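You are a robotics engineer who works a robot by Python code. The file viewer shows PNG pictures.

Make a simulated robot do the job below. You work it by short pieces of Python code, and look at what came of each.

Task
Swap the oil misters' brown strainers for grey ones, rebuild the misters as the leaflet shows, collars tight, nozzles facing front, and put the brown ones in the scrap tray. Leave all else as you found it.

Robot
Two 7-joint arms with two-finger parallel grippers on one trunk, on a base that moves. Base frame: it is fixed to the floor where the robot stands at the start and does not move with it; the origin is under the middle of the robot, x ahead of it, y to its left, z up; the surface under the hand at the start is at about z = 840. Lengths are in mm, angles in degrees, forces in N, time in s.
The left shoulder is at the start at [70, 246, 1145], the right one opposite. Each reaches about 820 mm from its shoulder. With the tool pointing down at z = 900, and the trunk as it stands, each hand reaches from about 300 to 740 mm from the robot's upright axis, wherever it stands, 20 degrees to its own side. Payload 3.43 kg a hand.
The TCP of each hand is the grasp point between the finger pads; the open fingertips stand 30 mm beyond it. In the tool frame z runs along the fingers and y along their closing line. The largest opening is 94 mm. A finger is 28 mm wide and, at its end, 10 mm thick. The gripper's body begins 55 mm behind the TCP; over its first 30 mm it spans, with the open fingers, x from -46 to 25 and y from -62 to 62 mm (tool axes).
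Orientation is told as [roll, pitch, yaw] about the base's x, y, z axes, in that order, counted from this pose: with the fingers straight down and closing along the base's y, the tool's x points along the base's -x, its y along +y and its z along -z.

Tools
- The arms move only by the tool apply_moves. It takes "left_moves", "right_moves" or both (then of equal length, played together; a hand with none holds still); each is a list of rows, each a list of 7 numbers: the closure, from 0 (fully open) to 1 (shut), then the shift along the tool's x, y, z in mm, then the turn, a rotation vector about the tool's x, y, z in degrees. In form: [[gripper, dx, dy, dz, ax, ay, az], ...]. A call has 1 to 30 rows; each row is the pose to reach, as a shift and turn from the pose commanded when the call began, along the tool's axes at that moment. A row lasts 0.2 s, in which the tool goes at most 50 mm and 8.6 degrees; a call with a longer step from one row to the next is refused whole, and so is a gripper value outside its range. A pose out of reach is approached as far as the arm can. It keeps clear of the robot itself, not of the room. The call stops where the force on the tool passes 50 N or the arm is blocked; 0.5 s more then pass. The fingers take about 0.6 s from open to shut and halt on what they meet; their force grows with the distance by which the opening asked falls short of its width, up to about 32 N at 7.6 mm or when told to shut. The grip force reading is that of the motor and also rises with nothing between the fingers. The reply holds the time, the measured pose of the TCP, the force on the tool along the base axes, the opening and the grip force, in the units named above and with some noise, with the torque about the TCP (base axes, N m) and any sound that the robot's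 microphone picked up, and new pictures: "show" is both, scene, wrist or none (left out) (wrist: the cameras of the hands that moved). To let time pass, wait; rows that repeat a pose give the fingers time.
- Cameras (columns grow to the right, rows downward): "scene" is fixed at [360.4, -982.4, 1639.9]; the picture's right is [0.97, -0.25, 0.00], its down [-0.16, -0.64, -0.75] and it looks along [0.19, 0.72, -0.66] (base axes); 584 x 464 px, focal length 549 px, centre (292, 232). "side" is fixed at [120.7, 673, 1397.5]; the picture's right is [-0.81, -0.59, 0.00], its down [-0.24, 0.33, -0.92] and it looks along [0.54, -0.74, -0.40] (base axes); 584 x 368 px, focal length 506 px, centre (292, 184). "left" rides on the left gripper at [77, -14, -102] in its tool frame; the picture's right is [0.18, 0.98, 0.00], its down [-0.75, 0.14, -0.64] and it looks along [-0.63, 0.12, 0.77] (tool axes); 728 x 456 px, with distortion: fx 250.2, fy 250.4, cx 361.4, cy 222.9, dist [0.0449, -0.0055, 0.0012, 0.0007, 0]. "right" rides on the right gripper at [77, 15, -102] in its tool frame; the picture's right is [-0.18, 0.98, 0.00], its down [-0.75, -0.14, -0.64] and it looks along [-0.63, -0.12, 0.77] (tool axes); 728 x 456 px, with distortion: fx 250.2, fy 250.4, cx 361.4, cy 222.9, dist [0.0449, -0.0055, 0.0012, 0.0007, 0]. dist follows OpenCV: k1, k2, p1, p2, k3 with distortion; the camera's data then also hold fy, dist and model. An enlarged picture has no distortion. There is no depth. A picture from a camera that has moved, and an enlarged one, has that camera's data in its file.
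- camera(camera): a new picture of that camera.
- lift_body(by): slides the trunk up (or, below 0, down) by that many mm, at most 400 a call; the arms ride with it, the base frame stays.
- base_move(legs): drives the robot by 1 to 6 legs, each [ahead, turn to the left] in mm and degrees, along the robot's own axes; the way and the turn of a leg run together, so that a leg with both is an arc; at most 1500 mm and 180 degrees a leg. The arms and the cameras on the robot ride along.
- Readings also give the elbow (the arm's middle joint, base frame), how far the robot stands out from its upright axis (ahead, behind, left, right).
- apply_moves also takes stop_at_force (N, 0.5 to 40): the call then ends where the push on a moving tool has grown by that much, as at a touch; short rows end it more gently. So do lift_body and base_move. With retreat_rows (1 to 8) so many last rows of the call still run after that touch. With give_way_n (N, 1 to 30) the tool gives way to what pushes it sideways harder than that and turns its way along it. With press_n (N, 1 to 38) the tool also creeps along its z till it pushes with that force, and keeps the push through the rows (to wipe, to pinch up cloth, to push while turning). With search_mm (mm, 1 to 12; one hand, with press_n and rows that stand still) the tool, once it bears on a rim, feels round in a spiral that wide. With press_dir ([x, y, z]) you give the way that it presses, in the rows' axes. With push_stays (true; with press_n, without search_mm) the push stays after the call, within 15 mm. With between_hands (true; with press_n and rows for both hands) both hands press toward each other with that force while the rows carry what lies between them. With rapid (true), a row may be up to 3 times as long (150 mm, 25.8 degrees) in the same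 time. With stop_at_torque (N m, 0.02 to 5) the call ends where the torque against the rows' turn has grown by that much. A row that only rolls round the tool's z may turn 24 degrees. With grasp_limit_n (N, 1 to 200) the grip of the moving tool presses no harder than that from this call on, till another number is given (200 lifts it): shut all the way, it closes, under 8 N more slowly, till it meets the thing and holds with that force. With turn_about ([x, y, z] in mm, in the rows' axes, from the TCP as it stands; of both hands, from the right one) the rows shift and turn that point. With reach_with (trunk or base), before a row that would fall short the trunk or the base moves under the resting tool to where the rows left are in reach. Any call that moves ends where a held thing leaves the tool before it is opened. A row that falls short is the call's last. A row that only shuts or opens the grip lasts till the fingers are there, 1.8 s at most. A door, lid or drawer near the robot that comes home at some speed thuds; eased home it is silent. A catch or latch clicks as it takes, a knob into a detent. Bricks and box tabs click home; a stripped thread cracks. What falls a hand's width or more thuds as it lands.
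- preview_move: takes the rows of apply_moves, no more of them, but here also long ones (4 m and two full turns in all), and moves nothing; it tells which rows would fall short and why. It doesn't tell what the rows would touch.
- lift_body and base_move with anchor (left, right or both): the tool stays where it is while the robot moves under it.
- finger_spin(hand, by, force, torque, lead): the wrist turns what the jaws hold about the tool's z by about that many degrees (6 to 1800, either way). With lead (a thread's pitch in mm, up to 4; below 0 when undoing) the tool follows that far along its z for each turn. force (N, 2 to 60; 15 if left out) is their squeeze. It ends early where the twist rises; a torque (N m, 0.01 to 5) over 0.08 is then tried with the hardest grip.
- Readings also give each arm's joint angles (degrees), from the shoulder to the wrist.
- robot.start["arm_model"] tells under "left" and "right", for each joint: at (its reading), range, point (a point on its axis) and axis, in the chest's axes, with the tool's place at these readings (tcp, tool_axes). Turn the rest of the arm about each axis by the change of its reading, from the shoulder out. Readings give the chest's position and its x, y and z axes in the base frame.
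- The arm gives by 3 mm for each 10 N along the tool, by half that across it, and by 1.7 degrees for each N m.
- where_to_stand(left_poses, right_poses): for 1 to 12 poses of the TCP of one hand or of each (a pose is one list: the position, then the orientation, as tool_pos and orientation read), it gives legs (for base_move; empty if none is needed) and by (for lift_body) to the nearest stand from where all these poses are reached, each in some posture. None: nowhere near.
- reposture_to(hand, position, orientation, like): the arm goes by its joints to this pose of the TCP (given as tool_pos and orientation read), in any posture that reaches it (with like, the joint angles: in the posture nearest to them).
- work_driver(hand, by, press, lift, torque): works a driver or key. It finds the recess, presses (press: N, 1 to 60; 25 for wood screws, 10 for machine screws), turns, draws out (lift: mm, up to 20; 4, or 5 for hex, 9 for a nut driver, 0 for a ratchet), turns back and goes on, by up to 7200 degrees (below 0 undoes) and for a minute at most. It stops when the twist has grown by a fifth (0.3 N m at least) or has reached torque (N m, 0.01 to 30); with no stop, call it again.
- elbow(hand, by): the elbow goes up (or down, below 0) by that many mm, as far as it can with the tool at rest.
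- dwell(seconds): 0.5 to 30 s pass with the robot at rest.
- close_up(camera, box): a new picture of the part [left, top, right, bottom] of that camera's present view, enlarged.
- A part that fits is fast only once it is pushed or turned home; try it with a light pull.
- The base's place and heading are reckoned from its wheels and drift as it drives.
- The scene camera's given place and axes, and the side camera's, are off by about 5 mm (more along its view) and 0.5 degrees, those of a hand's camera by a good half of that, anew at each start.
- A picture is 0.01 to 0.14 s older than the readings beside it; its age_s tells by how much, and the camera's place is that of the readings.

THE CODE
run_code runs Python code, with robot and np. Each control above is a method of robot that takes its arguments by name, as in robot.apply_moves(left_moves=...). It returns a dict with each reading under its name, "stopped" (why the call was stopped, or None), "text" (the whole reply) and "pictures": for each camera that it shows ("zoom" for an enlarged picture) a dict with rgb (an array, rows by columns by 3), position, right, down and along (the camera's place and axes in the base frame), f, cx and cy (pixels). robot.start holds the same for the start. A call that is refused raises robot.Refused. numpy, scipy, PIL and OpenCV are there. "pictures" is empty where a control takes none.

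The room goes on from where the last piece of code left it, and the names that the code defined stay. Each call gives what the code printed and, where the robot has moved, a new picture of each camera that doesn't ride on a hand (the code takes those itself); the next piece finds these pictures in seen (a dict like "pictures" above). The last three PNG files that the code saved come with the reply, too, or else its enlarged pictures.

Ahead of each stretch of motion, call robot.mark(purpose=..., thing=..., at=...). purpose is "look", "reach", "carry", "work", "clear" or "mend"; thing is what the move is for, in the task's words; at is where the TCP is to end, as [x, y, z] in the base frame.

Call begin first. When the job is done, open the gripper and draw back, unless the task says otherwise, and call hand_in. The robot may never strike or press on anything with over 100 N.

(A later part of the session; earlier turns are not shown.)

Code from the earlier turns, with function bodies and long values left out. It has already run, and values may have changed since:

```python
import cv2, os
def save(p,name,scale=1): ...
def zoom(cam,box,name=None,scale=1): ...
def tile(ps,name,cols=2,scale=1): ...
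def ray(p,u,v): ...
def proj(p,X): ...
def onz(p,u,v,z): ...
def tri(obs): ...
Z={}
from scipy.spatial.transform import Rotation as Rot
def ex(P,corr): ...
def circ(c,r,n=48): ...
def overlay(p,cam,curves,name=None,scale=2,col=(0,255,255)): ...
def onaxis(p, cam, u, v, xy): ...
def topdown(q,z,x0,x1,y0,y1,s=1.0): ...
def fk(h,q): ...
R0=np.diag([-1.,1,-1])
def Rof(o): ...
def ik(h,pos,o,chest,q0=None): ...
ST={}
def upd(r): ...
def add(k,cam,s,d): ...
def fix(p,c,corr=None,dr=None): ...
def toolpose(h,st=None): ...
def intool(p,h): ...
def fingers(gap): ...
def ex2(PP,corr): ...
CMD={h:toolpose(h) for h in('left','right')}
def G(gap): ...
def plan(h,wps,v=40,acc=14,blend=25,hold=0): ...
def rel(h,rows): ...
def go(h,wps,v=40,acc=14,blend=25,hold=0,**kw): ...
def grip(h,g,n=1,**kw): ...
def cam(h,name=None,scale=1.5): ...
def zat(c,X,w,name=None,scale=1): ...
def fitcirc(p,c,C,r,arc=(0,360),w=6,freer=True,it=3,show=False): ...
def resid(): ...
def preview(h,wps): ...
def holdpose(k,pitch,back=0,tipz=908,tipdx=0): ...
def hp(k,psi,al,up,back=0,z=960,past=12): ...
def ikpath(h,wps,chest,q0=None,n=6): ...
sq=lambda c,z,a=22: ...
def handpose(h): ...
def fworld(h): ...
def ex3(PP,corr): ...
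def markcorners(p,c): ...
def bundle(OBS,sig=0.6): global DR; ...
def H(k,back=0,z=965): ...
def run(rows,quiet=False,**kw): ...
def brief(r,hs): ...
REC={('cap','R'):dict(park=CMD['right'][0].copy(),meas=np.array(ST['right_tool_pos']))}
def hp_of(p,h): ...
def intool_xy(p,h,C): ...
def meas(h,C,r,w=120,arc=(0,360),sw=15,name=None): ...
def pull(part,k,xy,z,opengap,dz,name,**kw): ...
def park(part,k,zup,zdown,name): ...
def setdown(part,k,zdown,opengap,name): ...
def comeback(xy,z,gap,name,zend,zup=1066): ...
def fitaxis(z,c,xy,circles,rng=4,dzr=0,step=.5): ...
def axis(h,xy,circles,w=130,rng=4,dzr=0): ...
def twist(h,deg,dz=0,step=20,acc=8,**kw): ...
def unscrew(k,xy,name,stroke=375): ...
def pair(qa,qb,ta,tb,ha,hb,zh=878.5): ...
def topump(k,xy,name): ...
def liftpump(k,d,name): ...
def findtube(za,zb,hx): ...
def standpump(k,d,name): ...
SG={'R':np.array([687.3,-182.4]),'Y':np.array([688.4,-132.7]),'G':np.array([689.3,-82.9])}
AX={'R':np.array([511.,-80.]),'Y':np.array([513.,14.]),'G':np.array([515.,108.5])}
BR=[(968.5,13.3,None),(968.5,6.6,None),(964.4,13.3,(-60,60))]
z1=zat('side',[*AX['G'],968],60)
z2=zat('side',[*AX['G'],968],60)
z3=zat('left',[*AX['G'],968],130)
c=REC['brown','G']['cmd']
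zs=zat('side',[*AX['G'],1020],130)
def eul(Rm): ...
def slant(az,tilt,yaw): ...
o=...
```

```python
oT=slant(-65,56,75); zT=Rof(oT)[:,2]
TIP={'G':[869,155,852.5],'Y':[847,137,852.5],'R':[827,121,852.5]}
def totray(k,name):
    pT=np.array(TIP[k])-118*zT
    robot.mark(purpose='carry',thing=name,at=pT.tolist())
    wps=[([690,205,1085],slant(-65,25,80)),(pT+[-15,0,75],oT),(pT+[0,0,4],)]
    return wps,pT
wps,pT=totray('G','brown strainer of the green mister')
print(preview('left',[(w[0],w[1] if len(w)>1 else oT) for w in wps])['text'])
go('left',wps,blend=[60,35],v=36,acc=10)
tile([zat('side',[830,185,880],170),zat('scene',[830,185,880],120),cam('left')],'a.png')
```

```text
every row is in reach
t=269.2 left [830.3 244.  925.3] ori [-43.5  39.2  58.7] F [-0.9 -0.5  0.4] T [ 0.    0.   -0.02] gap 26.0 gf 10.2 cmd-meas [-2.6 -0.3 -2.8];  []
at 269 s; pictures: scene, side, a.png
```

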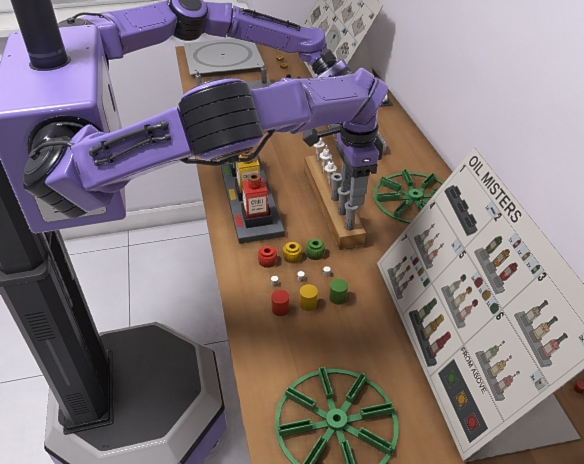

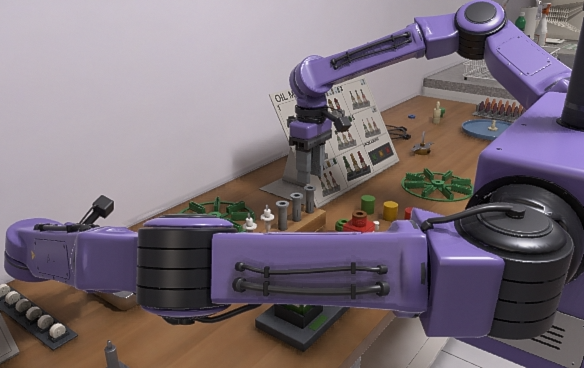

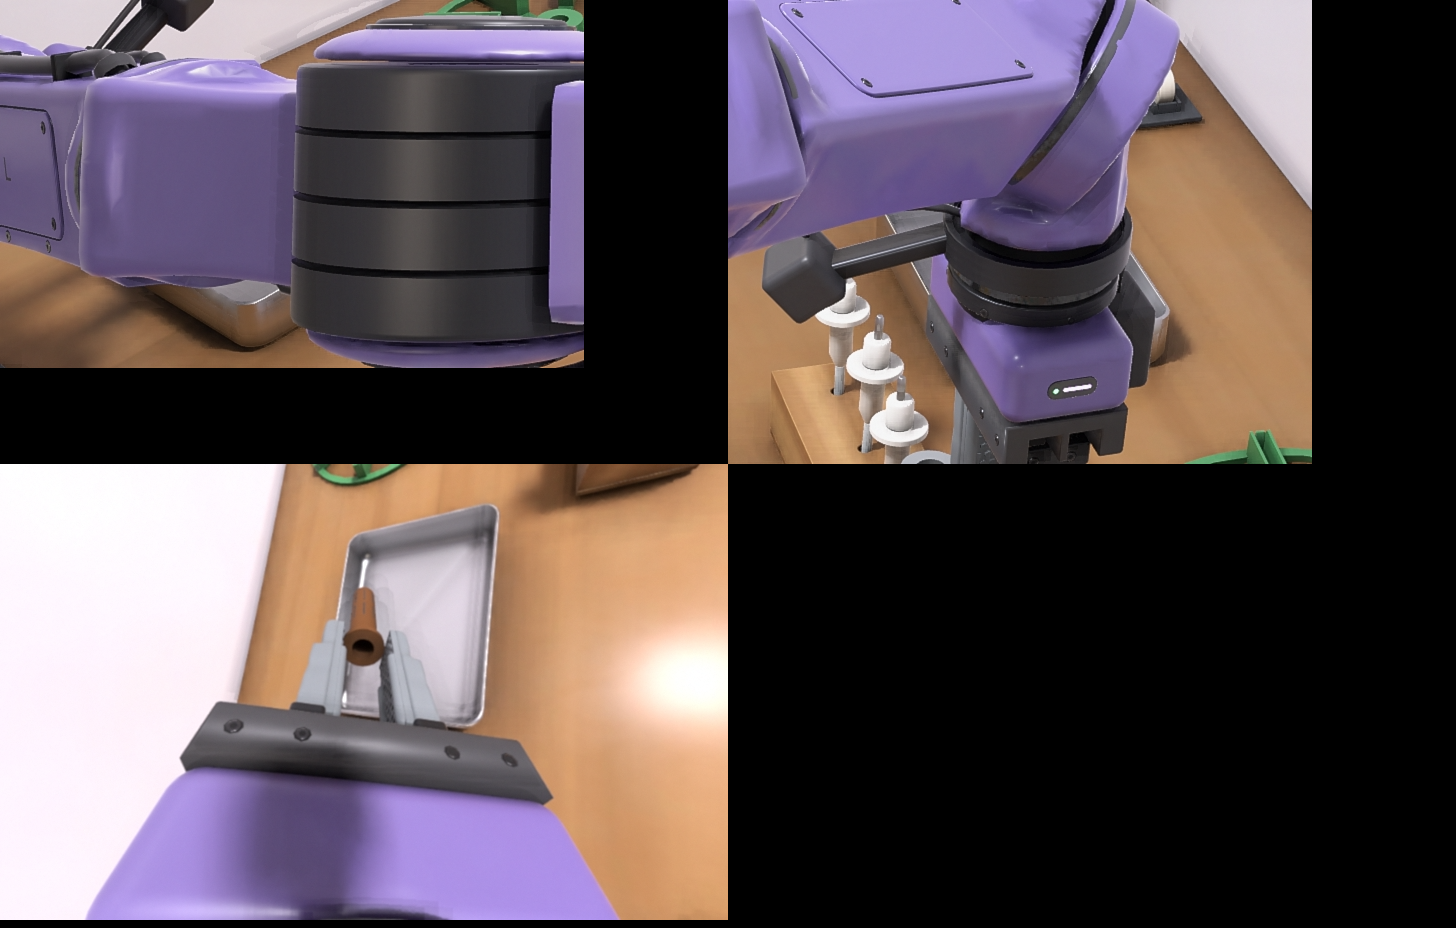

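```python
def dropintray(pT,name):
    go('left',[(pT+[-2,0,-3],)],v=5,acc=3)
    robot.mark(purpose='clear',thing=name,at=(pT+[-15,0,60]).tolist())
    grip('left',G(44))
    return zat('left',[835,185,850],330)
def tobrown(k,name):
    c=CMD['left'][0]
    robot.mark(purpose='reach',thing=name,at=[*AX[k],996])
    go('left',[(c+[-20,10,75],),([660,170,1060],slant(-65,22,80),G(40)),([*AX[k],1050],[0,0,82]),([*AX[k],1012],)],blend=[35,60,22])
    d,im,z=axis('left',AX[k],BR,w=130,dzr=4,rng=5)
    zs=zat('side',[*AX[k],975],70); o,s=fitaxis(zs,'side',AX[k],[(a+1.8,b,c) for a,b,c in BR],4,0); print('side',o,'hand',handpose('left')[0])
    return d,im,overlay(zs,'side',fworld('left')+[circ([*o[:2],zz+1.8],r) for zz,r,_ in BR],scale=1)
im0=dropintray(pT,'brown strainer of the green mister')
d,im,ims=tobrown('Y','brown strainer of the yellow mister')
tile([im0,im,ims,zat('side',[830,185,860],150)],'a.png')
```

```text
t=270.6 left [827.5 244.8 917.9] ori [-43.5  39.2  58.7] F [-0.8  0.8 -0.3] T [ 0.02 -0.02  0.  ] gap 26.0 gf 9.5 cmd-meas [-1.8 -1.1 -2.4];  []
t=271.5 left [827.2 244.7 918.9] ori [-43.5  39.2  58.7] F [ 0.1 -0.8  0.3] T [ 0.   -0.02 -0.02] gap 44.0 gf 0.1 cmd-meas [-1.5 -1.  -3.4];  ['left_mean force: [0.06, -0.07, 0.41]', 'right_mean force: [0.09, 0.09, -0.13]']
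t=275.2 left [ 514.9   13.6 1013.4] ori [ 0.1 -0.2 82.1] F [-0.1  1.2 -0.7] T [ 0.   -0.03  0.03] gap 40.2 gf 0.3 cmd-meas [-1.9  0.4 -1.4];  []
axis [511.2  16.5   1.5] score 1.00 rel hand [-2.6   0.87] hand [ 513.8    15.63 1013.33]
side [511.7  15.1   0. ] hand [ 513.8    15.63 1013.33]
at 275 s; pictures: scene, side, a.png
```

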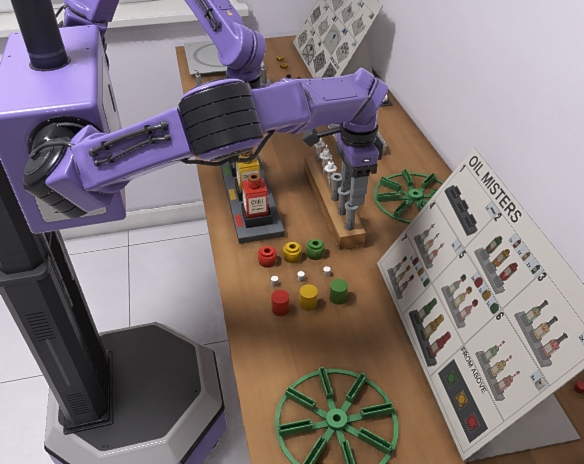

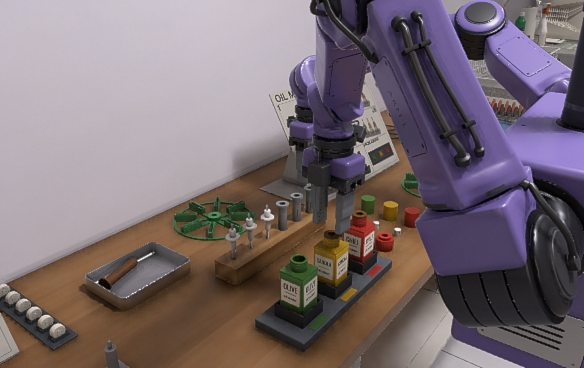

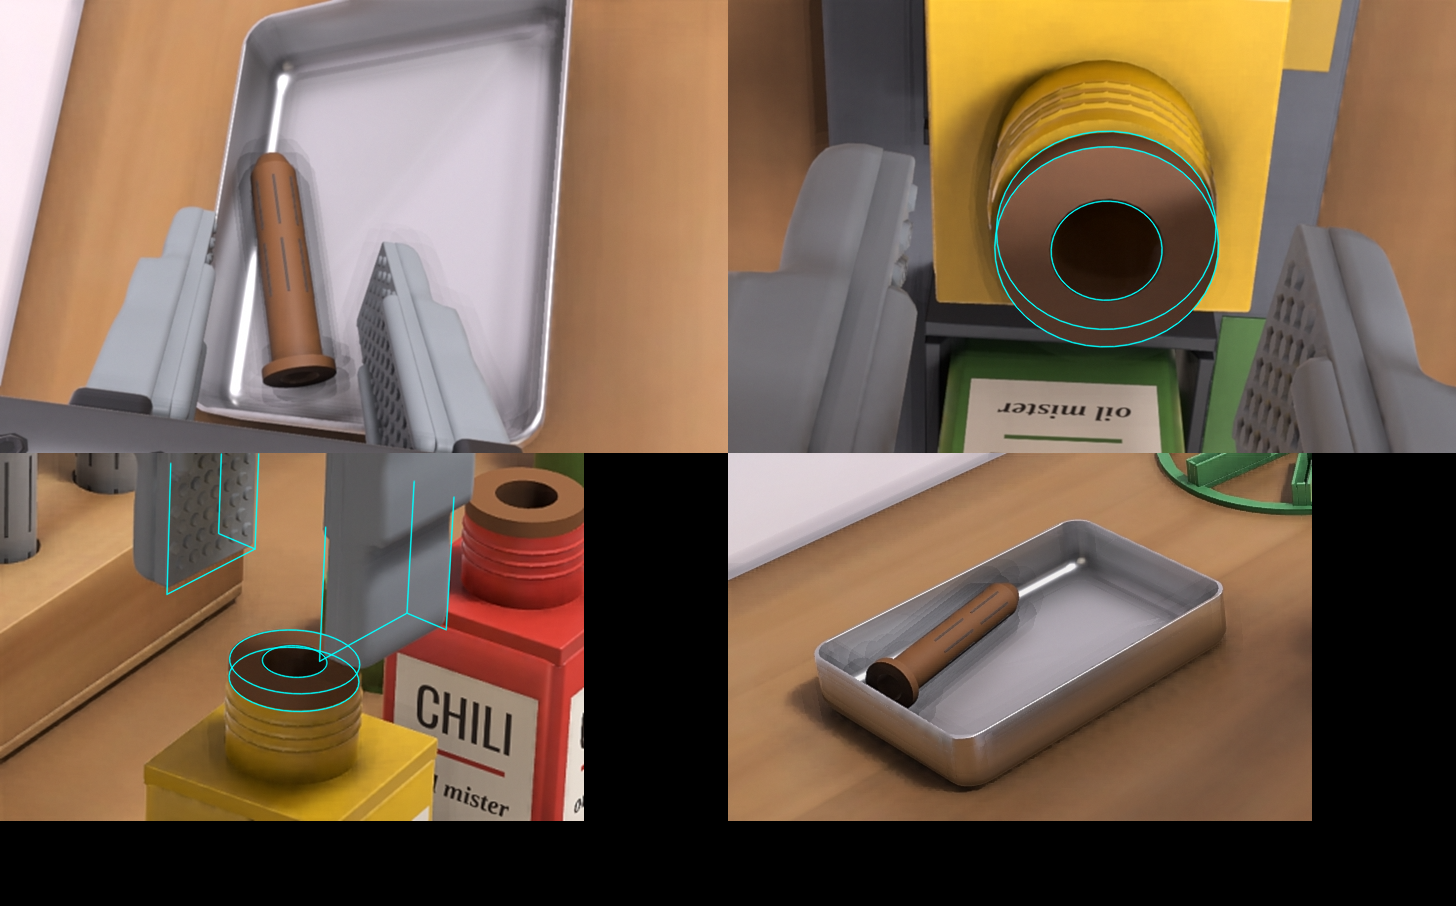

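```python
print(REC['brown','G'])
def pinch(k,d,dz,name):
    c=CMD['left'][0]
    go('left',[(c+[d[0],d[1],dz],None,G(33))],v=8,acc=4)
    dd,im,z=axis('left',AX[k],BR,w=130,dzr=4,rng=5)
    grip('left',1.0,grasp_limit_n=12)
    z2=zat('side',[*AX[k],968],60)
    REC['brown',k]=dict(cmd=CMD['left'][0].copy(),meas=np.array(ST['left_tool_pos']),hp=handpose('left')[0])
    robot.mark(purpose='carry',thing=name,at=(np.array(TIP[k])-118*zT).tolist())
    go('left',[(CMD['left'][0]+[0,0,12],)],v=6,acc=3)
    tile([im,z2,zat('left',[*AX[k],968],130),zat('side',[*AX[k],968],60)],'a.png')
pinch('Y',[-2.0,0.5],-16.6,'brown strainer of the yellow mister')
```

```text
{'cmd': array([515. , 108.2, 996.4]), 'meas': array([514.7, 108.2, 995.9]), 'hp': array([515.21, 109.72, 996.92])}
t=276.5 left [511.   14.9 996.2] ori [ 0.1 -0.2 82.1] F [-0.3 -0.4 -0.9] T [0.01 0.02 0.01] gap 33.2 gf 0.1 cmd-meas [ 0.  -0.4 -0.8];  []
axis [512.    15.5    2.25] score 0.93 rel hand [-0.1  -0.83] hand [512.1   16.33 997.3 ]
t=277.7 left [511.   14.7 996.3] ori [ 0.1 -0.2 82. ] F [ 1.1 -0.6  0.2] T [-0.03 -0.01  0.  ] gap 24.6 gf 9.6 cmd-meas [ 0.  -0.2 -0.9];  ['left_mean force: [0.06, -0.1, 0.4]', 'right_mean force: [0.11, 0.01, -0.14]']
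t=279.2 left [ 510.5   14.2 1007.4] ori [ 0.  -0.2 82. ] F [-0.3  0.2  0.9] T [ 0.03 -0.04  0.  ] gap 24.6 gf 9.9 cmd-meas [0.5 0.3 0. ];  []
at 279 s; pictures: scene, side, a.png
```

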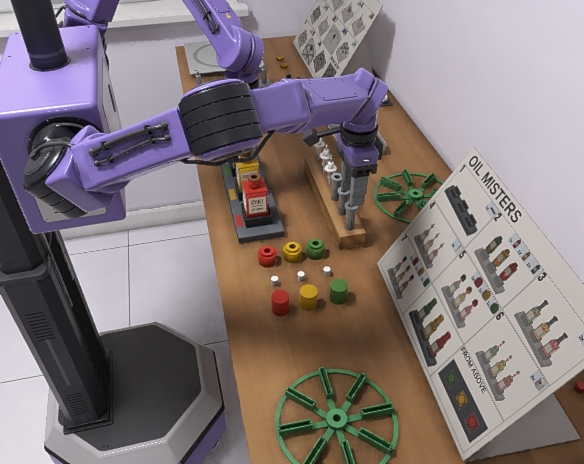

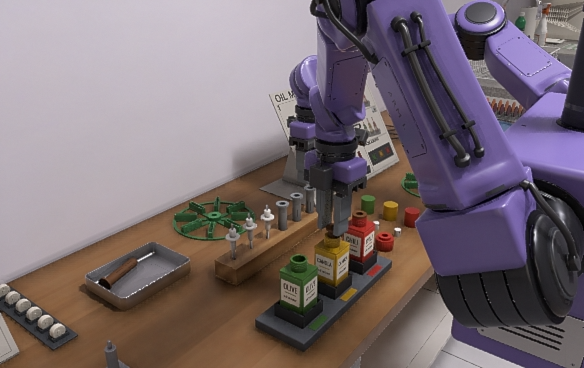

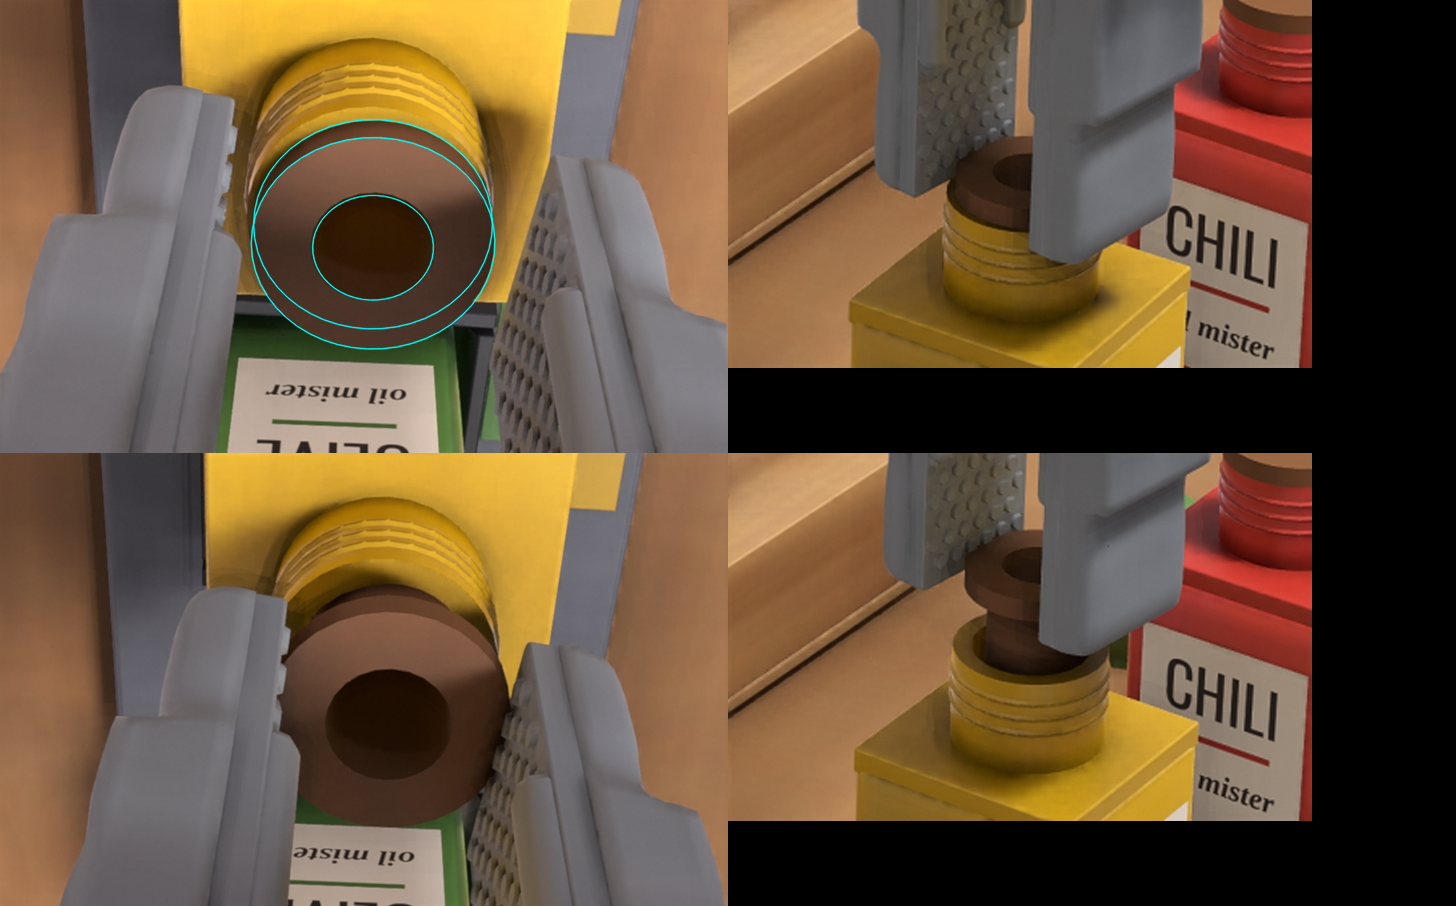

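```python
c=REC['brown','Y']['cmd']
wps,pT=totray('Y','brown strainer of the yellow mister')
wps[-1]=(pT+[-2,0,0],)
go('left',[(c+[0,0,112],)]+wps,blend=[10,60,35],v=32,acc=8)
tile([cam('left'),zat('left',[835,185,850],330)],'a.png')
```

```text
t=284.3 left [805.1 225.1 922.6] ori [-43.5  38.8  58.7] F [ 0.4  0.6 -0.1] T [0.   0.01 0.  ] gap 24.6 gf 9.7 cmd-meas [-1.4  0.6 -4.1];  []
at 284 s; pictures: scene, side, a.png
```

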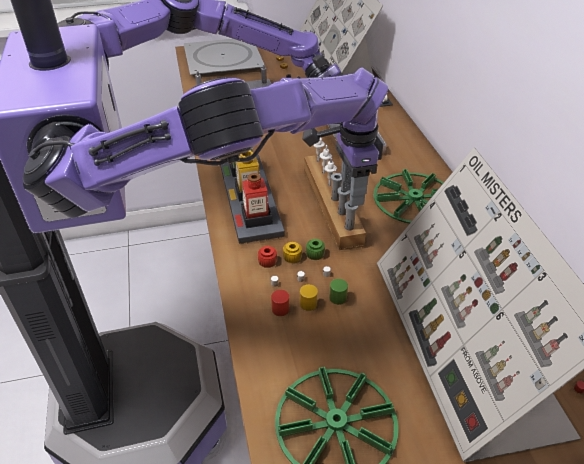

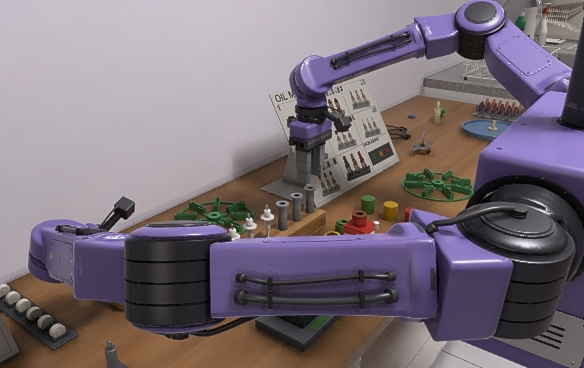

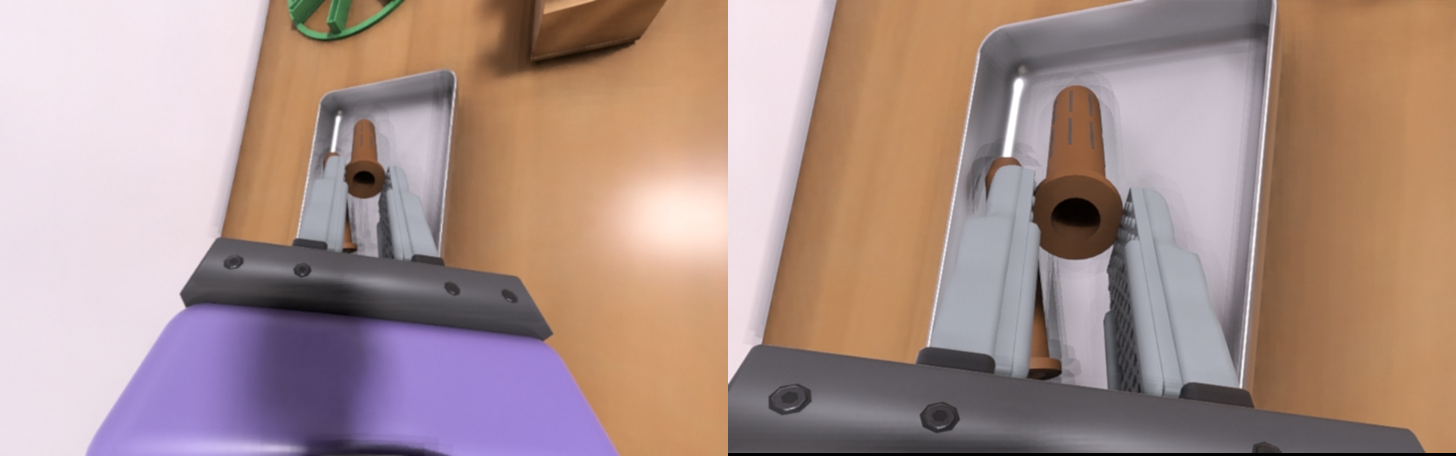

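```python
im0=dropintray(pT+[0,0,-1],'brown strainer of the yellow mister')
print(preview('left',[([660,170,1060],slant(-65,22,80)),([*AX['R'],1050],[0,0,82]),([*AX['R'],995],[0,0,82]),([*AX['R'],1105],[0,0,82])])['text'])
AX['R']=np.array([509.,-79.5])
d,im,ims=tobrown('R','brown strainer of the red mister')
tile([im0,im,ims,zat('side',[830,185,860],150)],'a.png')
```

```text
t=285.2 left [805.  225.5 915.8] ori [-43.5  38.8  58.7] F [-0.1 -0.4 -0.4] T [0.   0.03 0.01] gap 24.6 gf 10.0 cmd-meas [-1.3  0.2 -1.3];  []
t=285.8 left [804.2 226.  917.3] ori [-43.5  38.8  58.7] F [0.3 0.1 0.2] T [-0.01  0.    0.  ] gap 43.7 gf 0.1 cmd-meas [-0.5 -0.3 -2.8];  ['left_mean force: [-0.26, 0.22, 0.37]', 'right_mean force: [0.52, 0.16, 0.06]']
every row is in reach
t=289.8 left [ 507.2  -78.2 1011.5] ori [-0.1 -0.3 82.2] F [ 0.3  0.9 -0.3] T [-0.02  0.    0.04] gap 40.1 gf 0.0 cmd-meas [ 1.8 -1.3  0.5];  []
axis [509.5 -80.1   2.5] score 0.92 rel hand [ 0.85 -1.54] hand [ 508.65  -78.56 1012.26]
side [509.2 -79.3   0. ] hand [ 508.65  -78.56 1012.26]
at 290 s; pictures: scene, side, a.png
```

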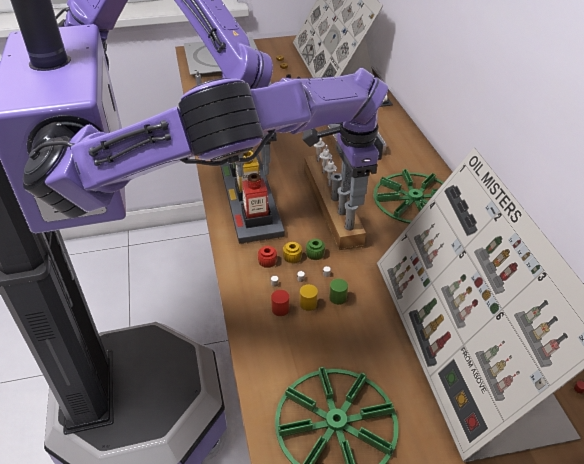

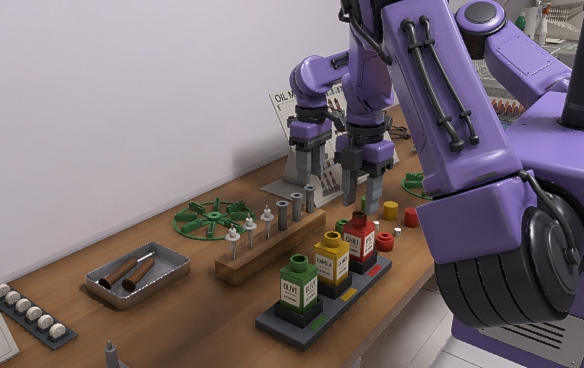

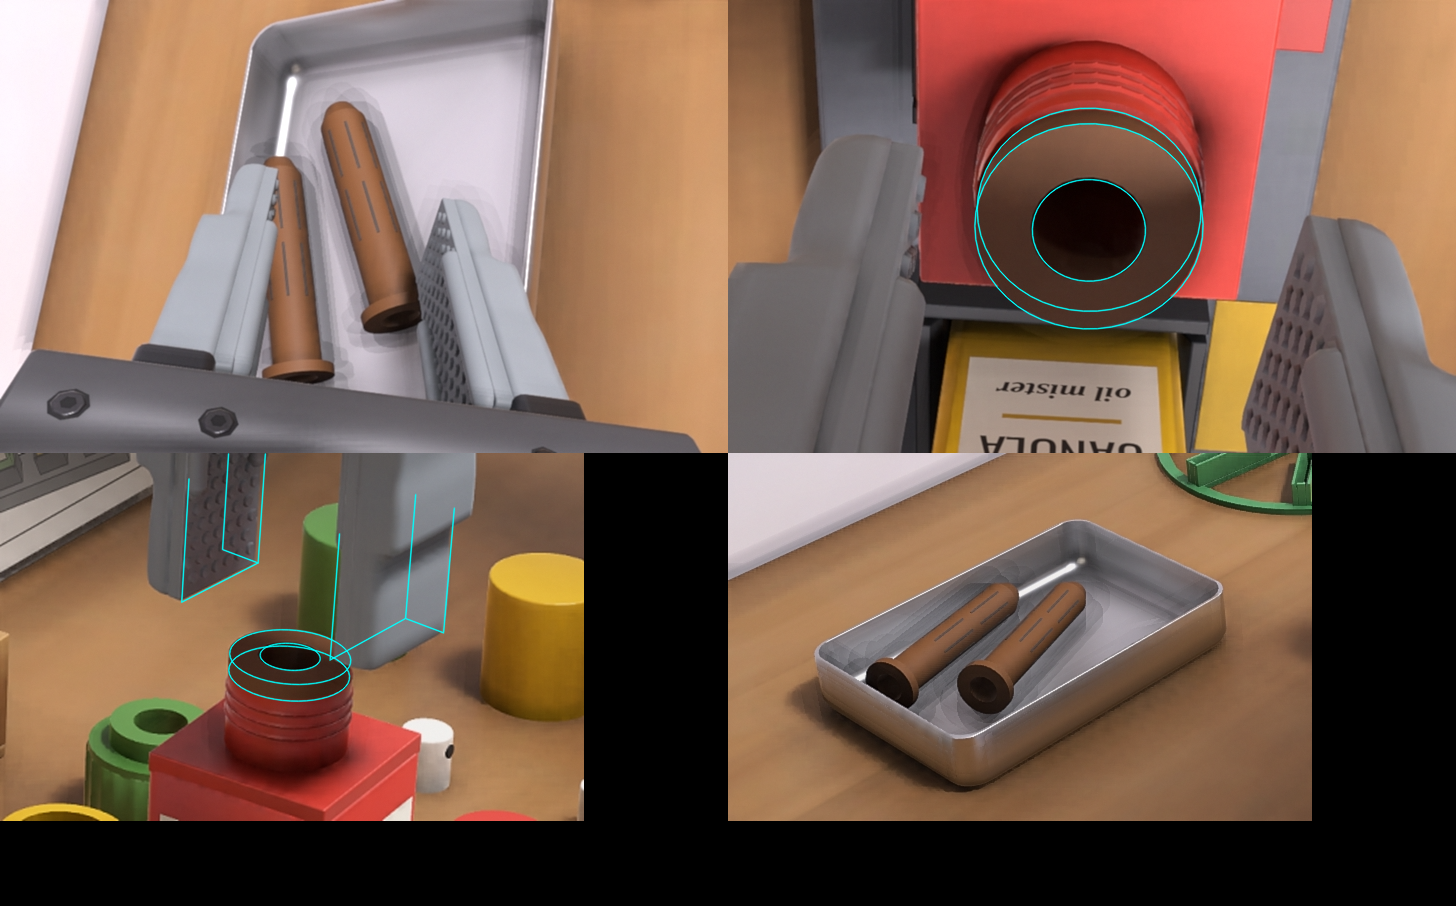

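```python
TIP['R']=[822,122,852.5]
pinch('R',[0.6,-1.0],-15.4,'brown strainer of the red mister')
```

```text
t=291.5 left [510.1 -79.1 996.2] ori [ 0.  -0.2 82.1] F [ 0.   0.3 -0.9] T [0.01 0.   0.01] gap 33.3 gf 0.1 cmd-meas [-0.5 -1.4  0.4];  []
axis [509.6 -79.4   1.5] score 0.84 rel hand [-1.11 -0.91] hand [510.71 -78.49 996.85]
t=292.9 left [509.5 -79.9 995.1] ori [ 0.  -0.2 82.3] F [ 0.  -1.2  0.3] T [ 0.03 -0.02 -0.03] gap 25.9 gf 9.7 cmd-meas [ 0.1 -0.6  1.5];  ['left_mean force: [-0.03, -0.2, 0.38]', 'right_mean force: [0.29, 0.23, -0.06]']
t=294.3 left [ 508.8  -81.  1008.7] ori [ 0.1 -0.3 82.1] F [ 0.3  0.1 -0.6] T [0.   0.02 0.02] gap 25.9 gf 9.7 cmd-meas [ 0.8  0.5 -0.1];  []
at 294 s; pictures: scene, side, a.png
```

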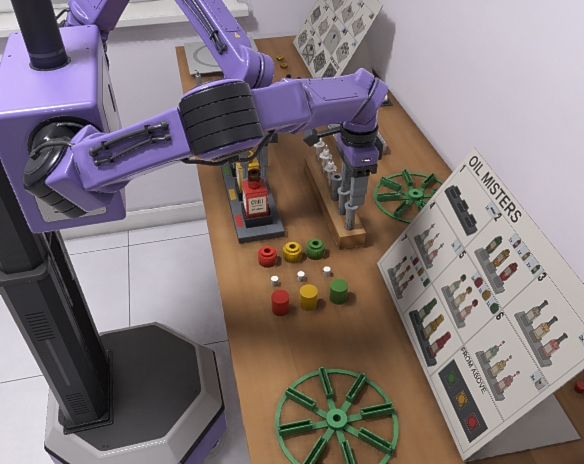

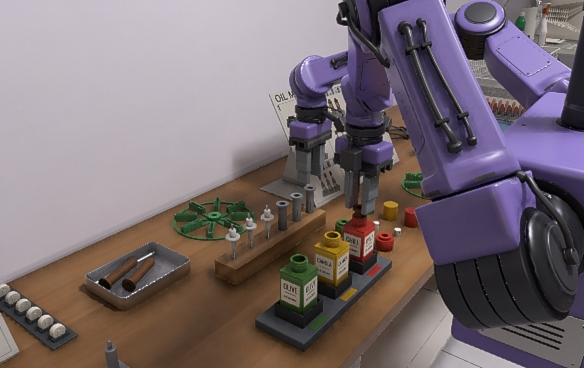

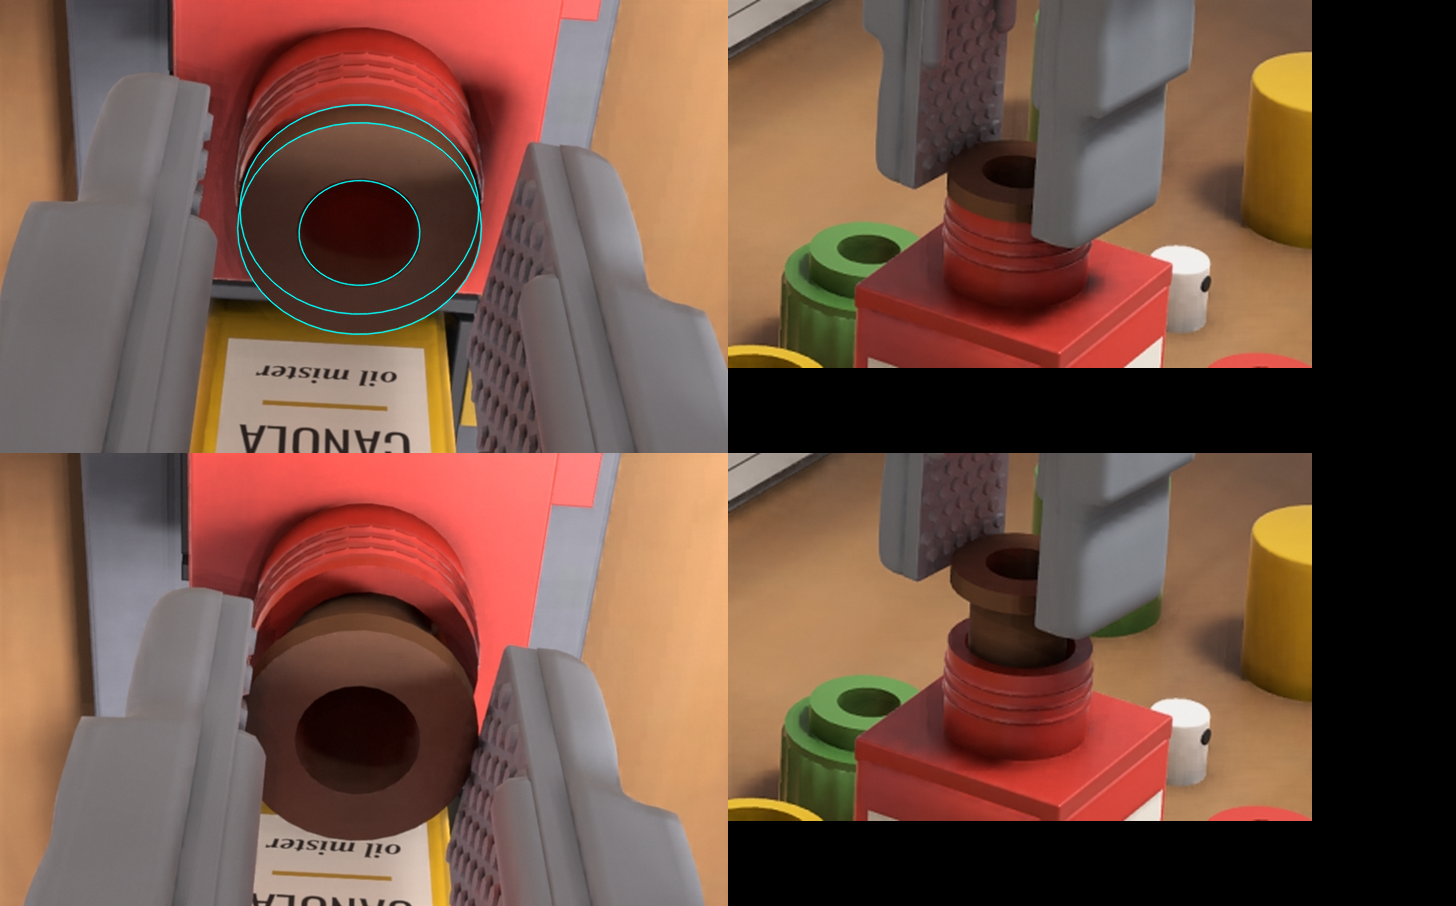

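```python
c=REC['brown','R']['cmd']
wps,pT=totray('R','brown strainer of the red mister')
wps[-1]=(pT+[-2,0,-1],)
go('left',[(c+[0,0,112],)]+wps,blend=[10,60,35],v=34,acc=8)
tile([zat('left',[835,185,850],330)],'a.png')
oW=slant(-92,75,88); print(oW)
for q in ikpath('left',[(np.array([700,240,1020.]),oT),(np.array([530,295,1065.]),oW)],np.array(ST['chest position'])): print(q)
print(preview('left',[([700,240,1020.],oT),([530,295,1065.],oW)])['text'])
```

```text
t=299.4 left [780.3 210.8 919.6] ori [-43.6  39.   58.7] F [ 0.6  0.1 -0.2] T [0.02 0.01 0.01] gap 25.9 gf 9.6 cmd-meas [-1.6 -0.1 -2.1];  []
[-0. 75. 88.]
(array([120.,  65.,  50.,  97., -14., -48.,  83.]), np.float64(0.0), array([ 327.,  500., 1197.]))
(array([127.,  94.,  50., 109.,   9., -92., 119.]), np.float64(0.0), array([ 206.,  537., 1127.]))
every row is in reach
at 299 s; pictures: scene, side, a.png
```

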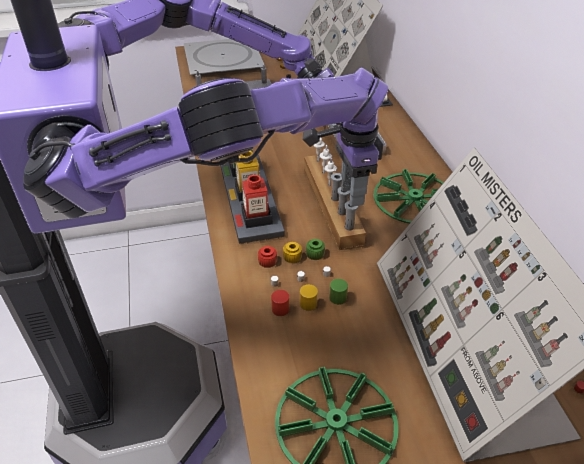

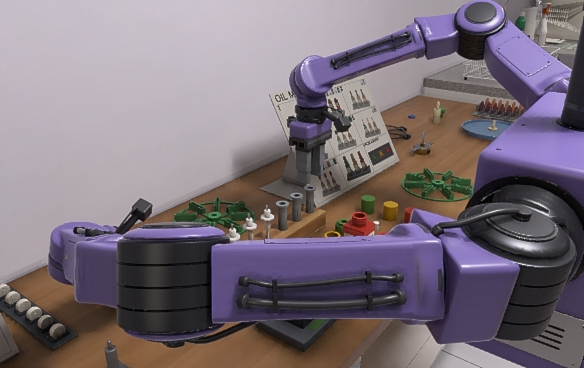

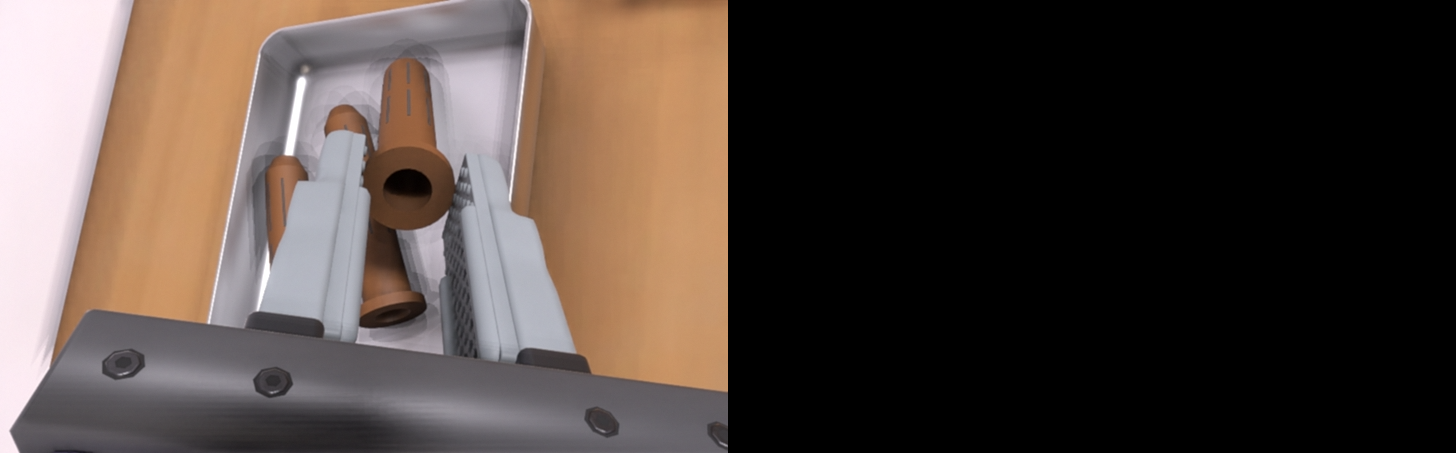

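```python
im0=dropintray(pT+[6,1,-1],'brown strainer of the red mister')
c=CMD['left'][0]
robot.mark(purpose='clear',thing='brown strainers',at=[530,295,1065])
go('left',[(c+[-20,15,75],),([530,295,1065],oW,G(70))],blend=40)
print(ST['left_joint angles'],ST['left_elbow'])
GY=[(938.4,13.3,None),(938.4,6.6,None),(934.3,13.3,(-60,60))]
d,im,z=axis('right',SG['R'],GY,w=130,dzr=4,rng=5)
tile([im0,zat('side',[830,185,860],150),cam('left'),im],'a.png')
```

```text
t=300.5 left [785.3 212.3 917.4] ori [-43.5  39.   58.7] F [-0.4  0.4 -0.1] T [ 0.01 -0.01  0.02] gap 25.9 gf 9.8 cmd-meas [-0.6 -0.6 -2.9];  []
t=301.1 left [785.6 212.4 917.2] ori [-43.5  39.   58.7] F [ 0.5  0.4 -0.2] T [0.04 0.02 0.  ] gap 44.0 gf 0.1 cmd-meas [-0.9 -0.7 -2.7];  ['left_mean force: [-0.25, -0.02, -0.17]', 'right_mean force: [-0.4, 0.19, -0.1]']
t=304.4 left [ 532.   293.5 1068.4] ori [-1.6 74.4 86.2] F [ 0.3 -0.6  0.1] T [0.01 0.01 0.  ] gap 69.8 gf 0.1 cmd-meas [-2.   1.5 -3.4];  []
[122.6, 93.5, 54.3, 108.3, 9.0, -91.3, 117.9] [209.5, 536.2, 1136.8]
axis [ 688.9 -183.1    3.5] score 0.95 rel hand [-1.06  0.39] hand [ 689.96 -183.49  993.09]
at 304 s; pictures: scene, side, a.png
```

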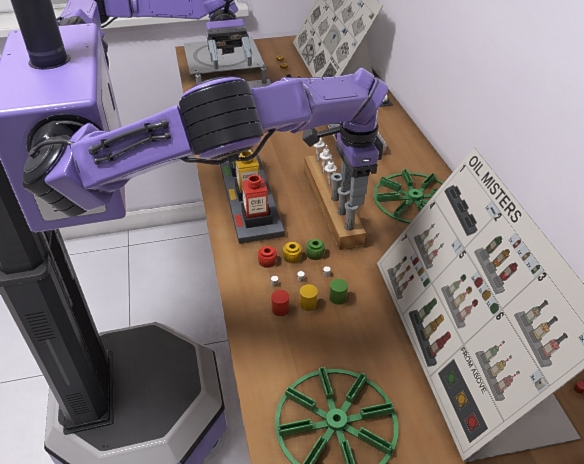

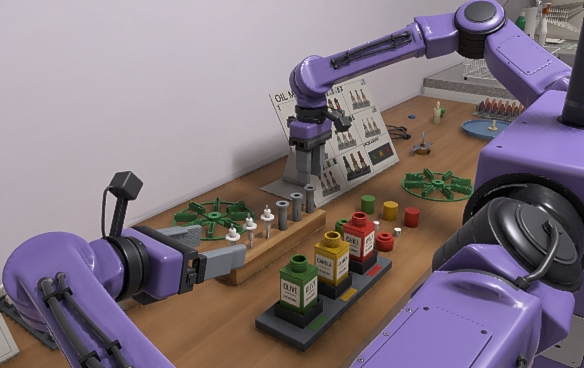

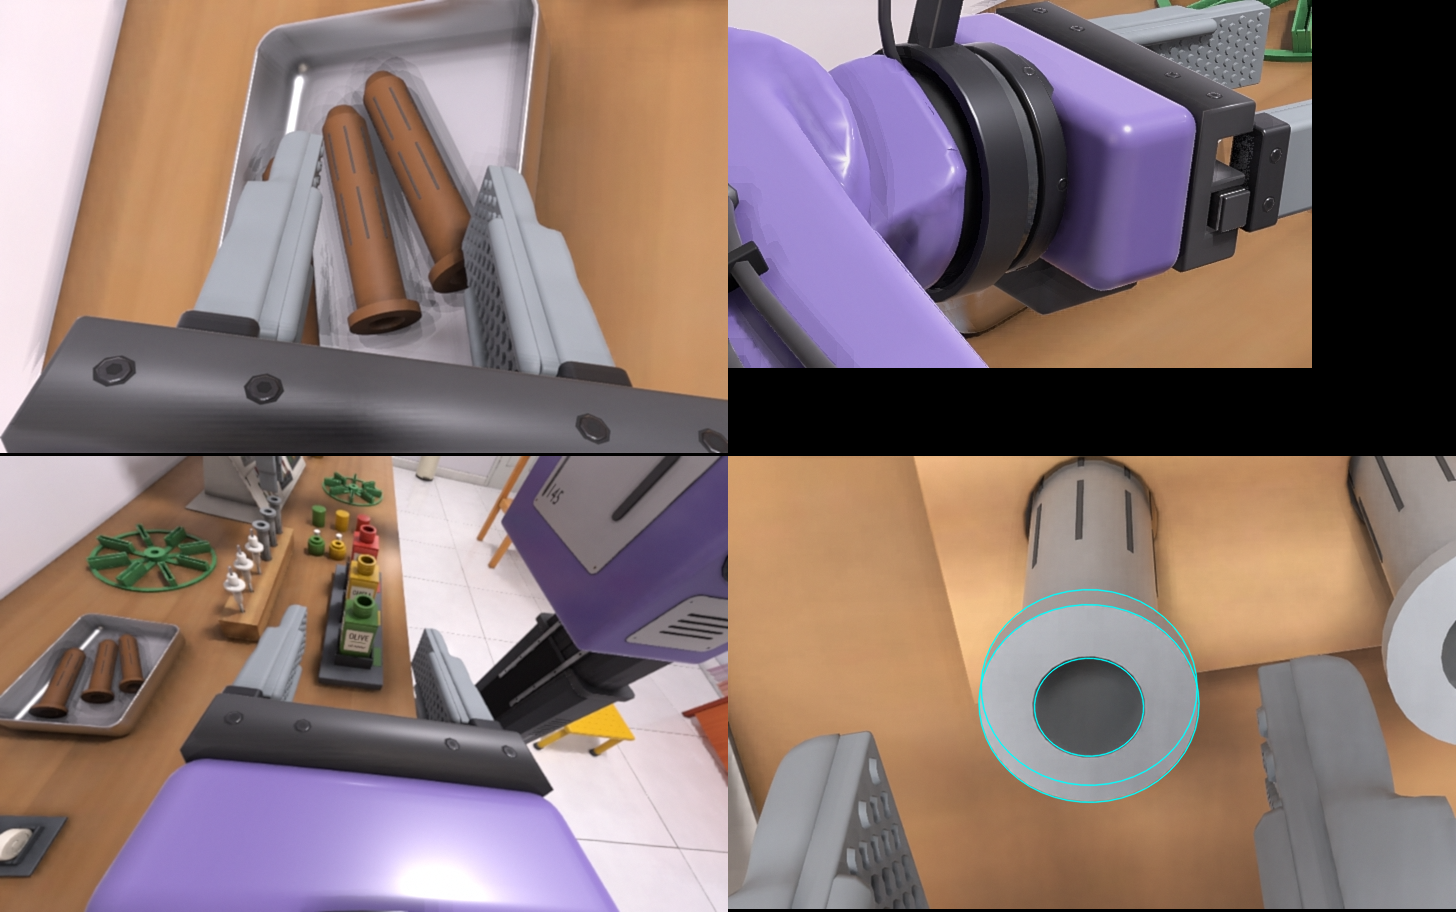

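```python
NECK={'R':np.array([510.5,-80.3]),'Y':np.array([512.,14.8]),'G':np.array([515.,108.5])}
def takegrey(k,d):
    name='grey strainer'
    xy=CMD['right'][0][:2]+d
    robot.mark(purpose='reach',thing=name,at=[*xy,962])
    go('right',[([*xy,962],None,G(35))],v=16,acc=8)
    grip('right',1.0,grasp_limit_n=12)
    c=CMD['right'][0].copy(); n=NECK[k]
    robot.mark(purpose='carry',thing=name,at=[*n,997])
    go('right',[(c+[0,0,55],),([(2*c[0]+n[0])/3,(2*c[1]+n[1])/3,1112],),([*n,1112],),([*n,1090],)],blend=[12,35,12],v=34,acc=9)
    za=zat('right',[*n,968],100); zb=zat('left',[*n,975],100); zc=zat('scene',[*n,975],70); zd=zat('side',[*n,975],70)
    tile([za,zb,zc,zd],'a.png'); return za,zb,zc,zd
ZZ=takegrey('R',[0.3,0.2])
```

```text
t=305.8 right [ 686.3 -179.9  962. ] ori [0.  0.2 0. ] F [-0.4 -0.6 -0.3] T [-0.02  0.02 -0.02] gap 35.2 gf 0.1 cmd-meas [ 1.3 -2.3  0. ];  []
t=308.1 right [ 687.7 -182.2  962.6] ori [0.1 0.2 0. ] F [ 0.4 -0.8  0.4] T [-0.03 -0.02 -0.02] gap 26.4 gf 10.1 cmd-meas [-0.1 -0.  -0.6];  ['left_mean force: [0.18, 0.02, -0.17]', 'right_mean force: [0.1, -0.06, 0.22]']
t=312.1 right [ 509.7  -78.9 1089.4] ori [-0.2  0.1  0. ] F [-0.1  0.5 -0.8] T [ 0.03  0.01 -0.01] gap 26.4 gf 10.0 cmd-meas [ 0.8 -1.4  0.6];  []
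at 312 s; pictures: scene, side, a.png
```

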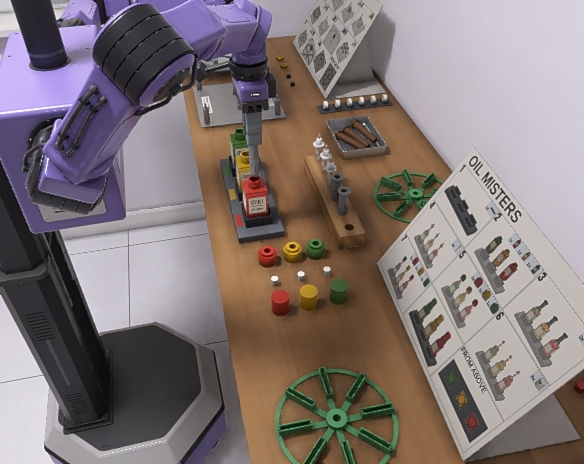

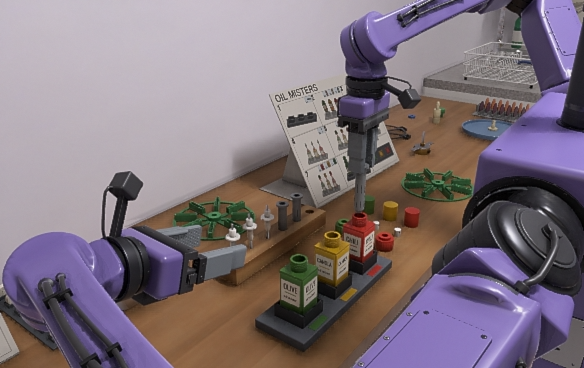

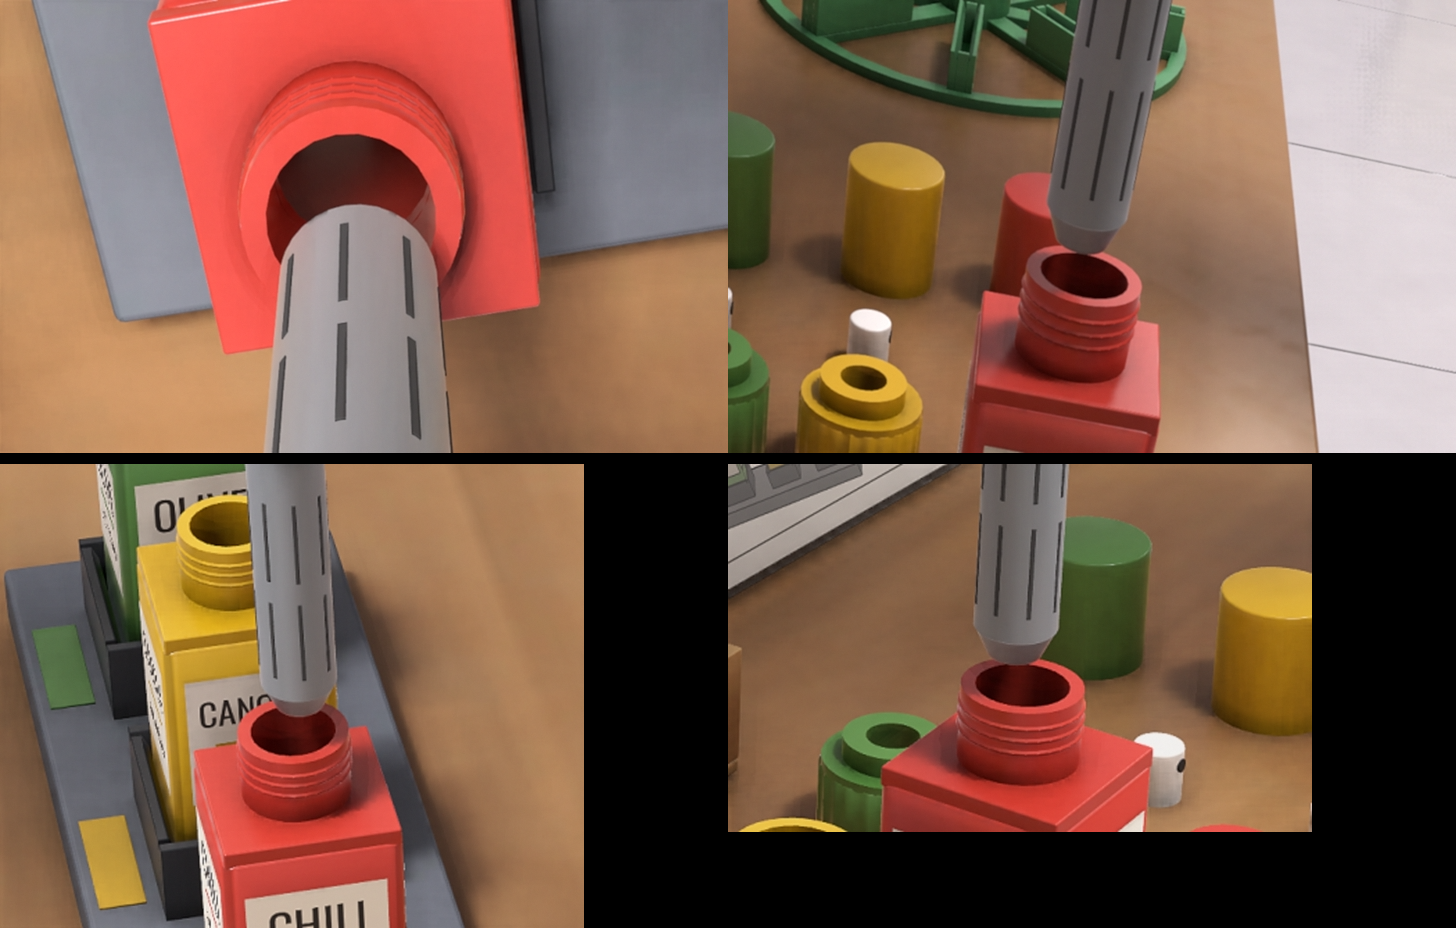

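```python
def insert(d,zend,force=3,v=5):
    c=CMD['right'][0]; xy=c[:2]+d
    return go('right',[([*xy,c[2]-5],),([*xy,zend],)],v=v,acc=2,blend=2,stop_at_force=force)
insert([-1.3,-0.6],993)
n=NECK['R']
tile([zat('right',[*n,968],130),zat('left',[*n,968],100),zat('side',[*n,968],70)],'a.png')
```

```text
t=313.9 right [ 509.   -80.5 1074.5] ori [-0.2  0.1  0. ] F [ 0.2 -0.1 -0.3] T [ 0.01  0.01 -0.04] gap 26.4 gf 10.1 cmd-meas [ 0.2 -0.4 -0. ];  ["stopped in row 6 (right hand): the force on the tool changed by as much as was asked; the commanded pose now lies on the row's line, as far along as t"]
at 314 s; pictures: scene, side, a.png
```

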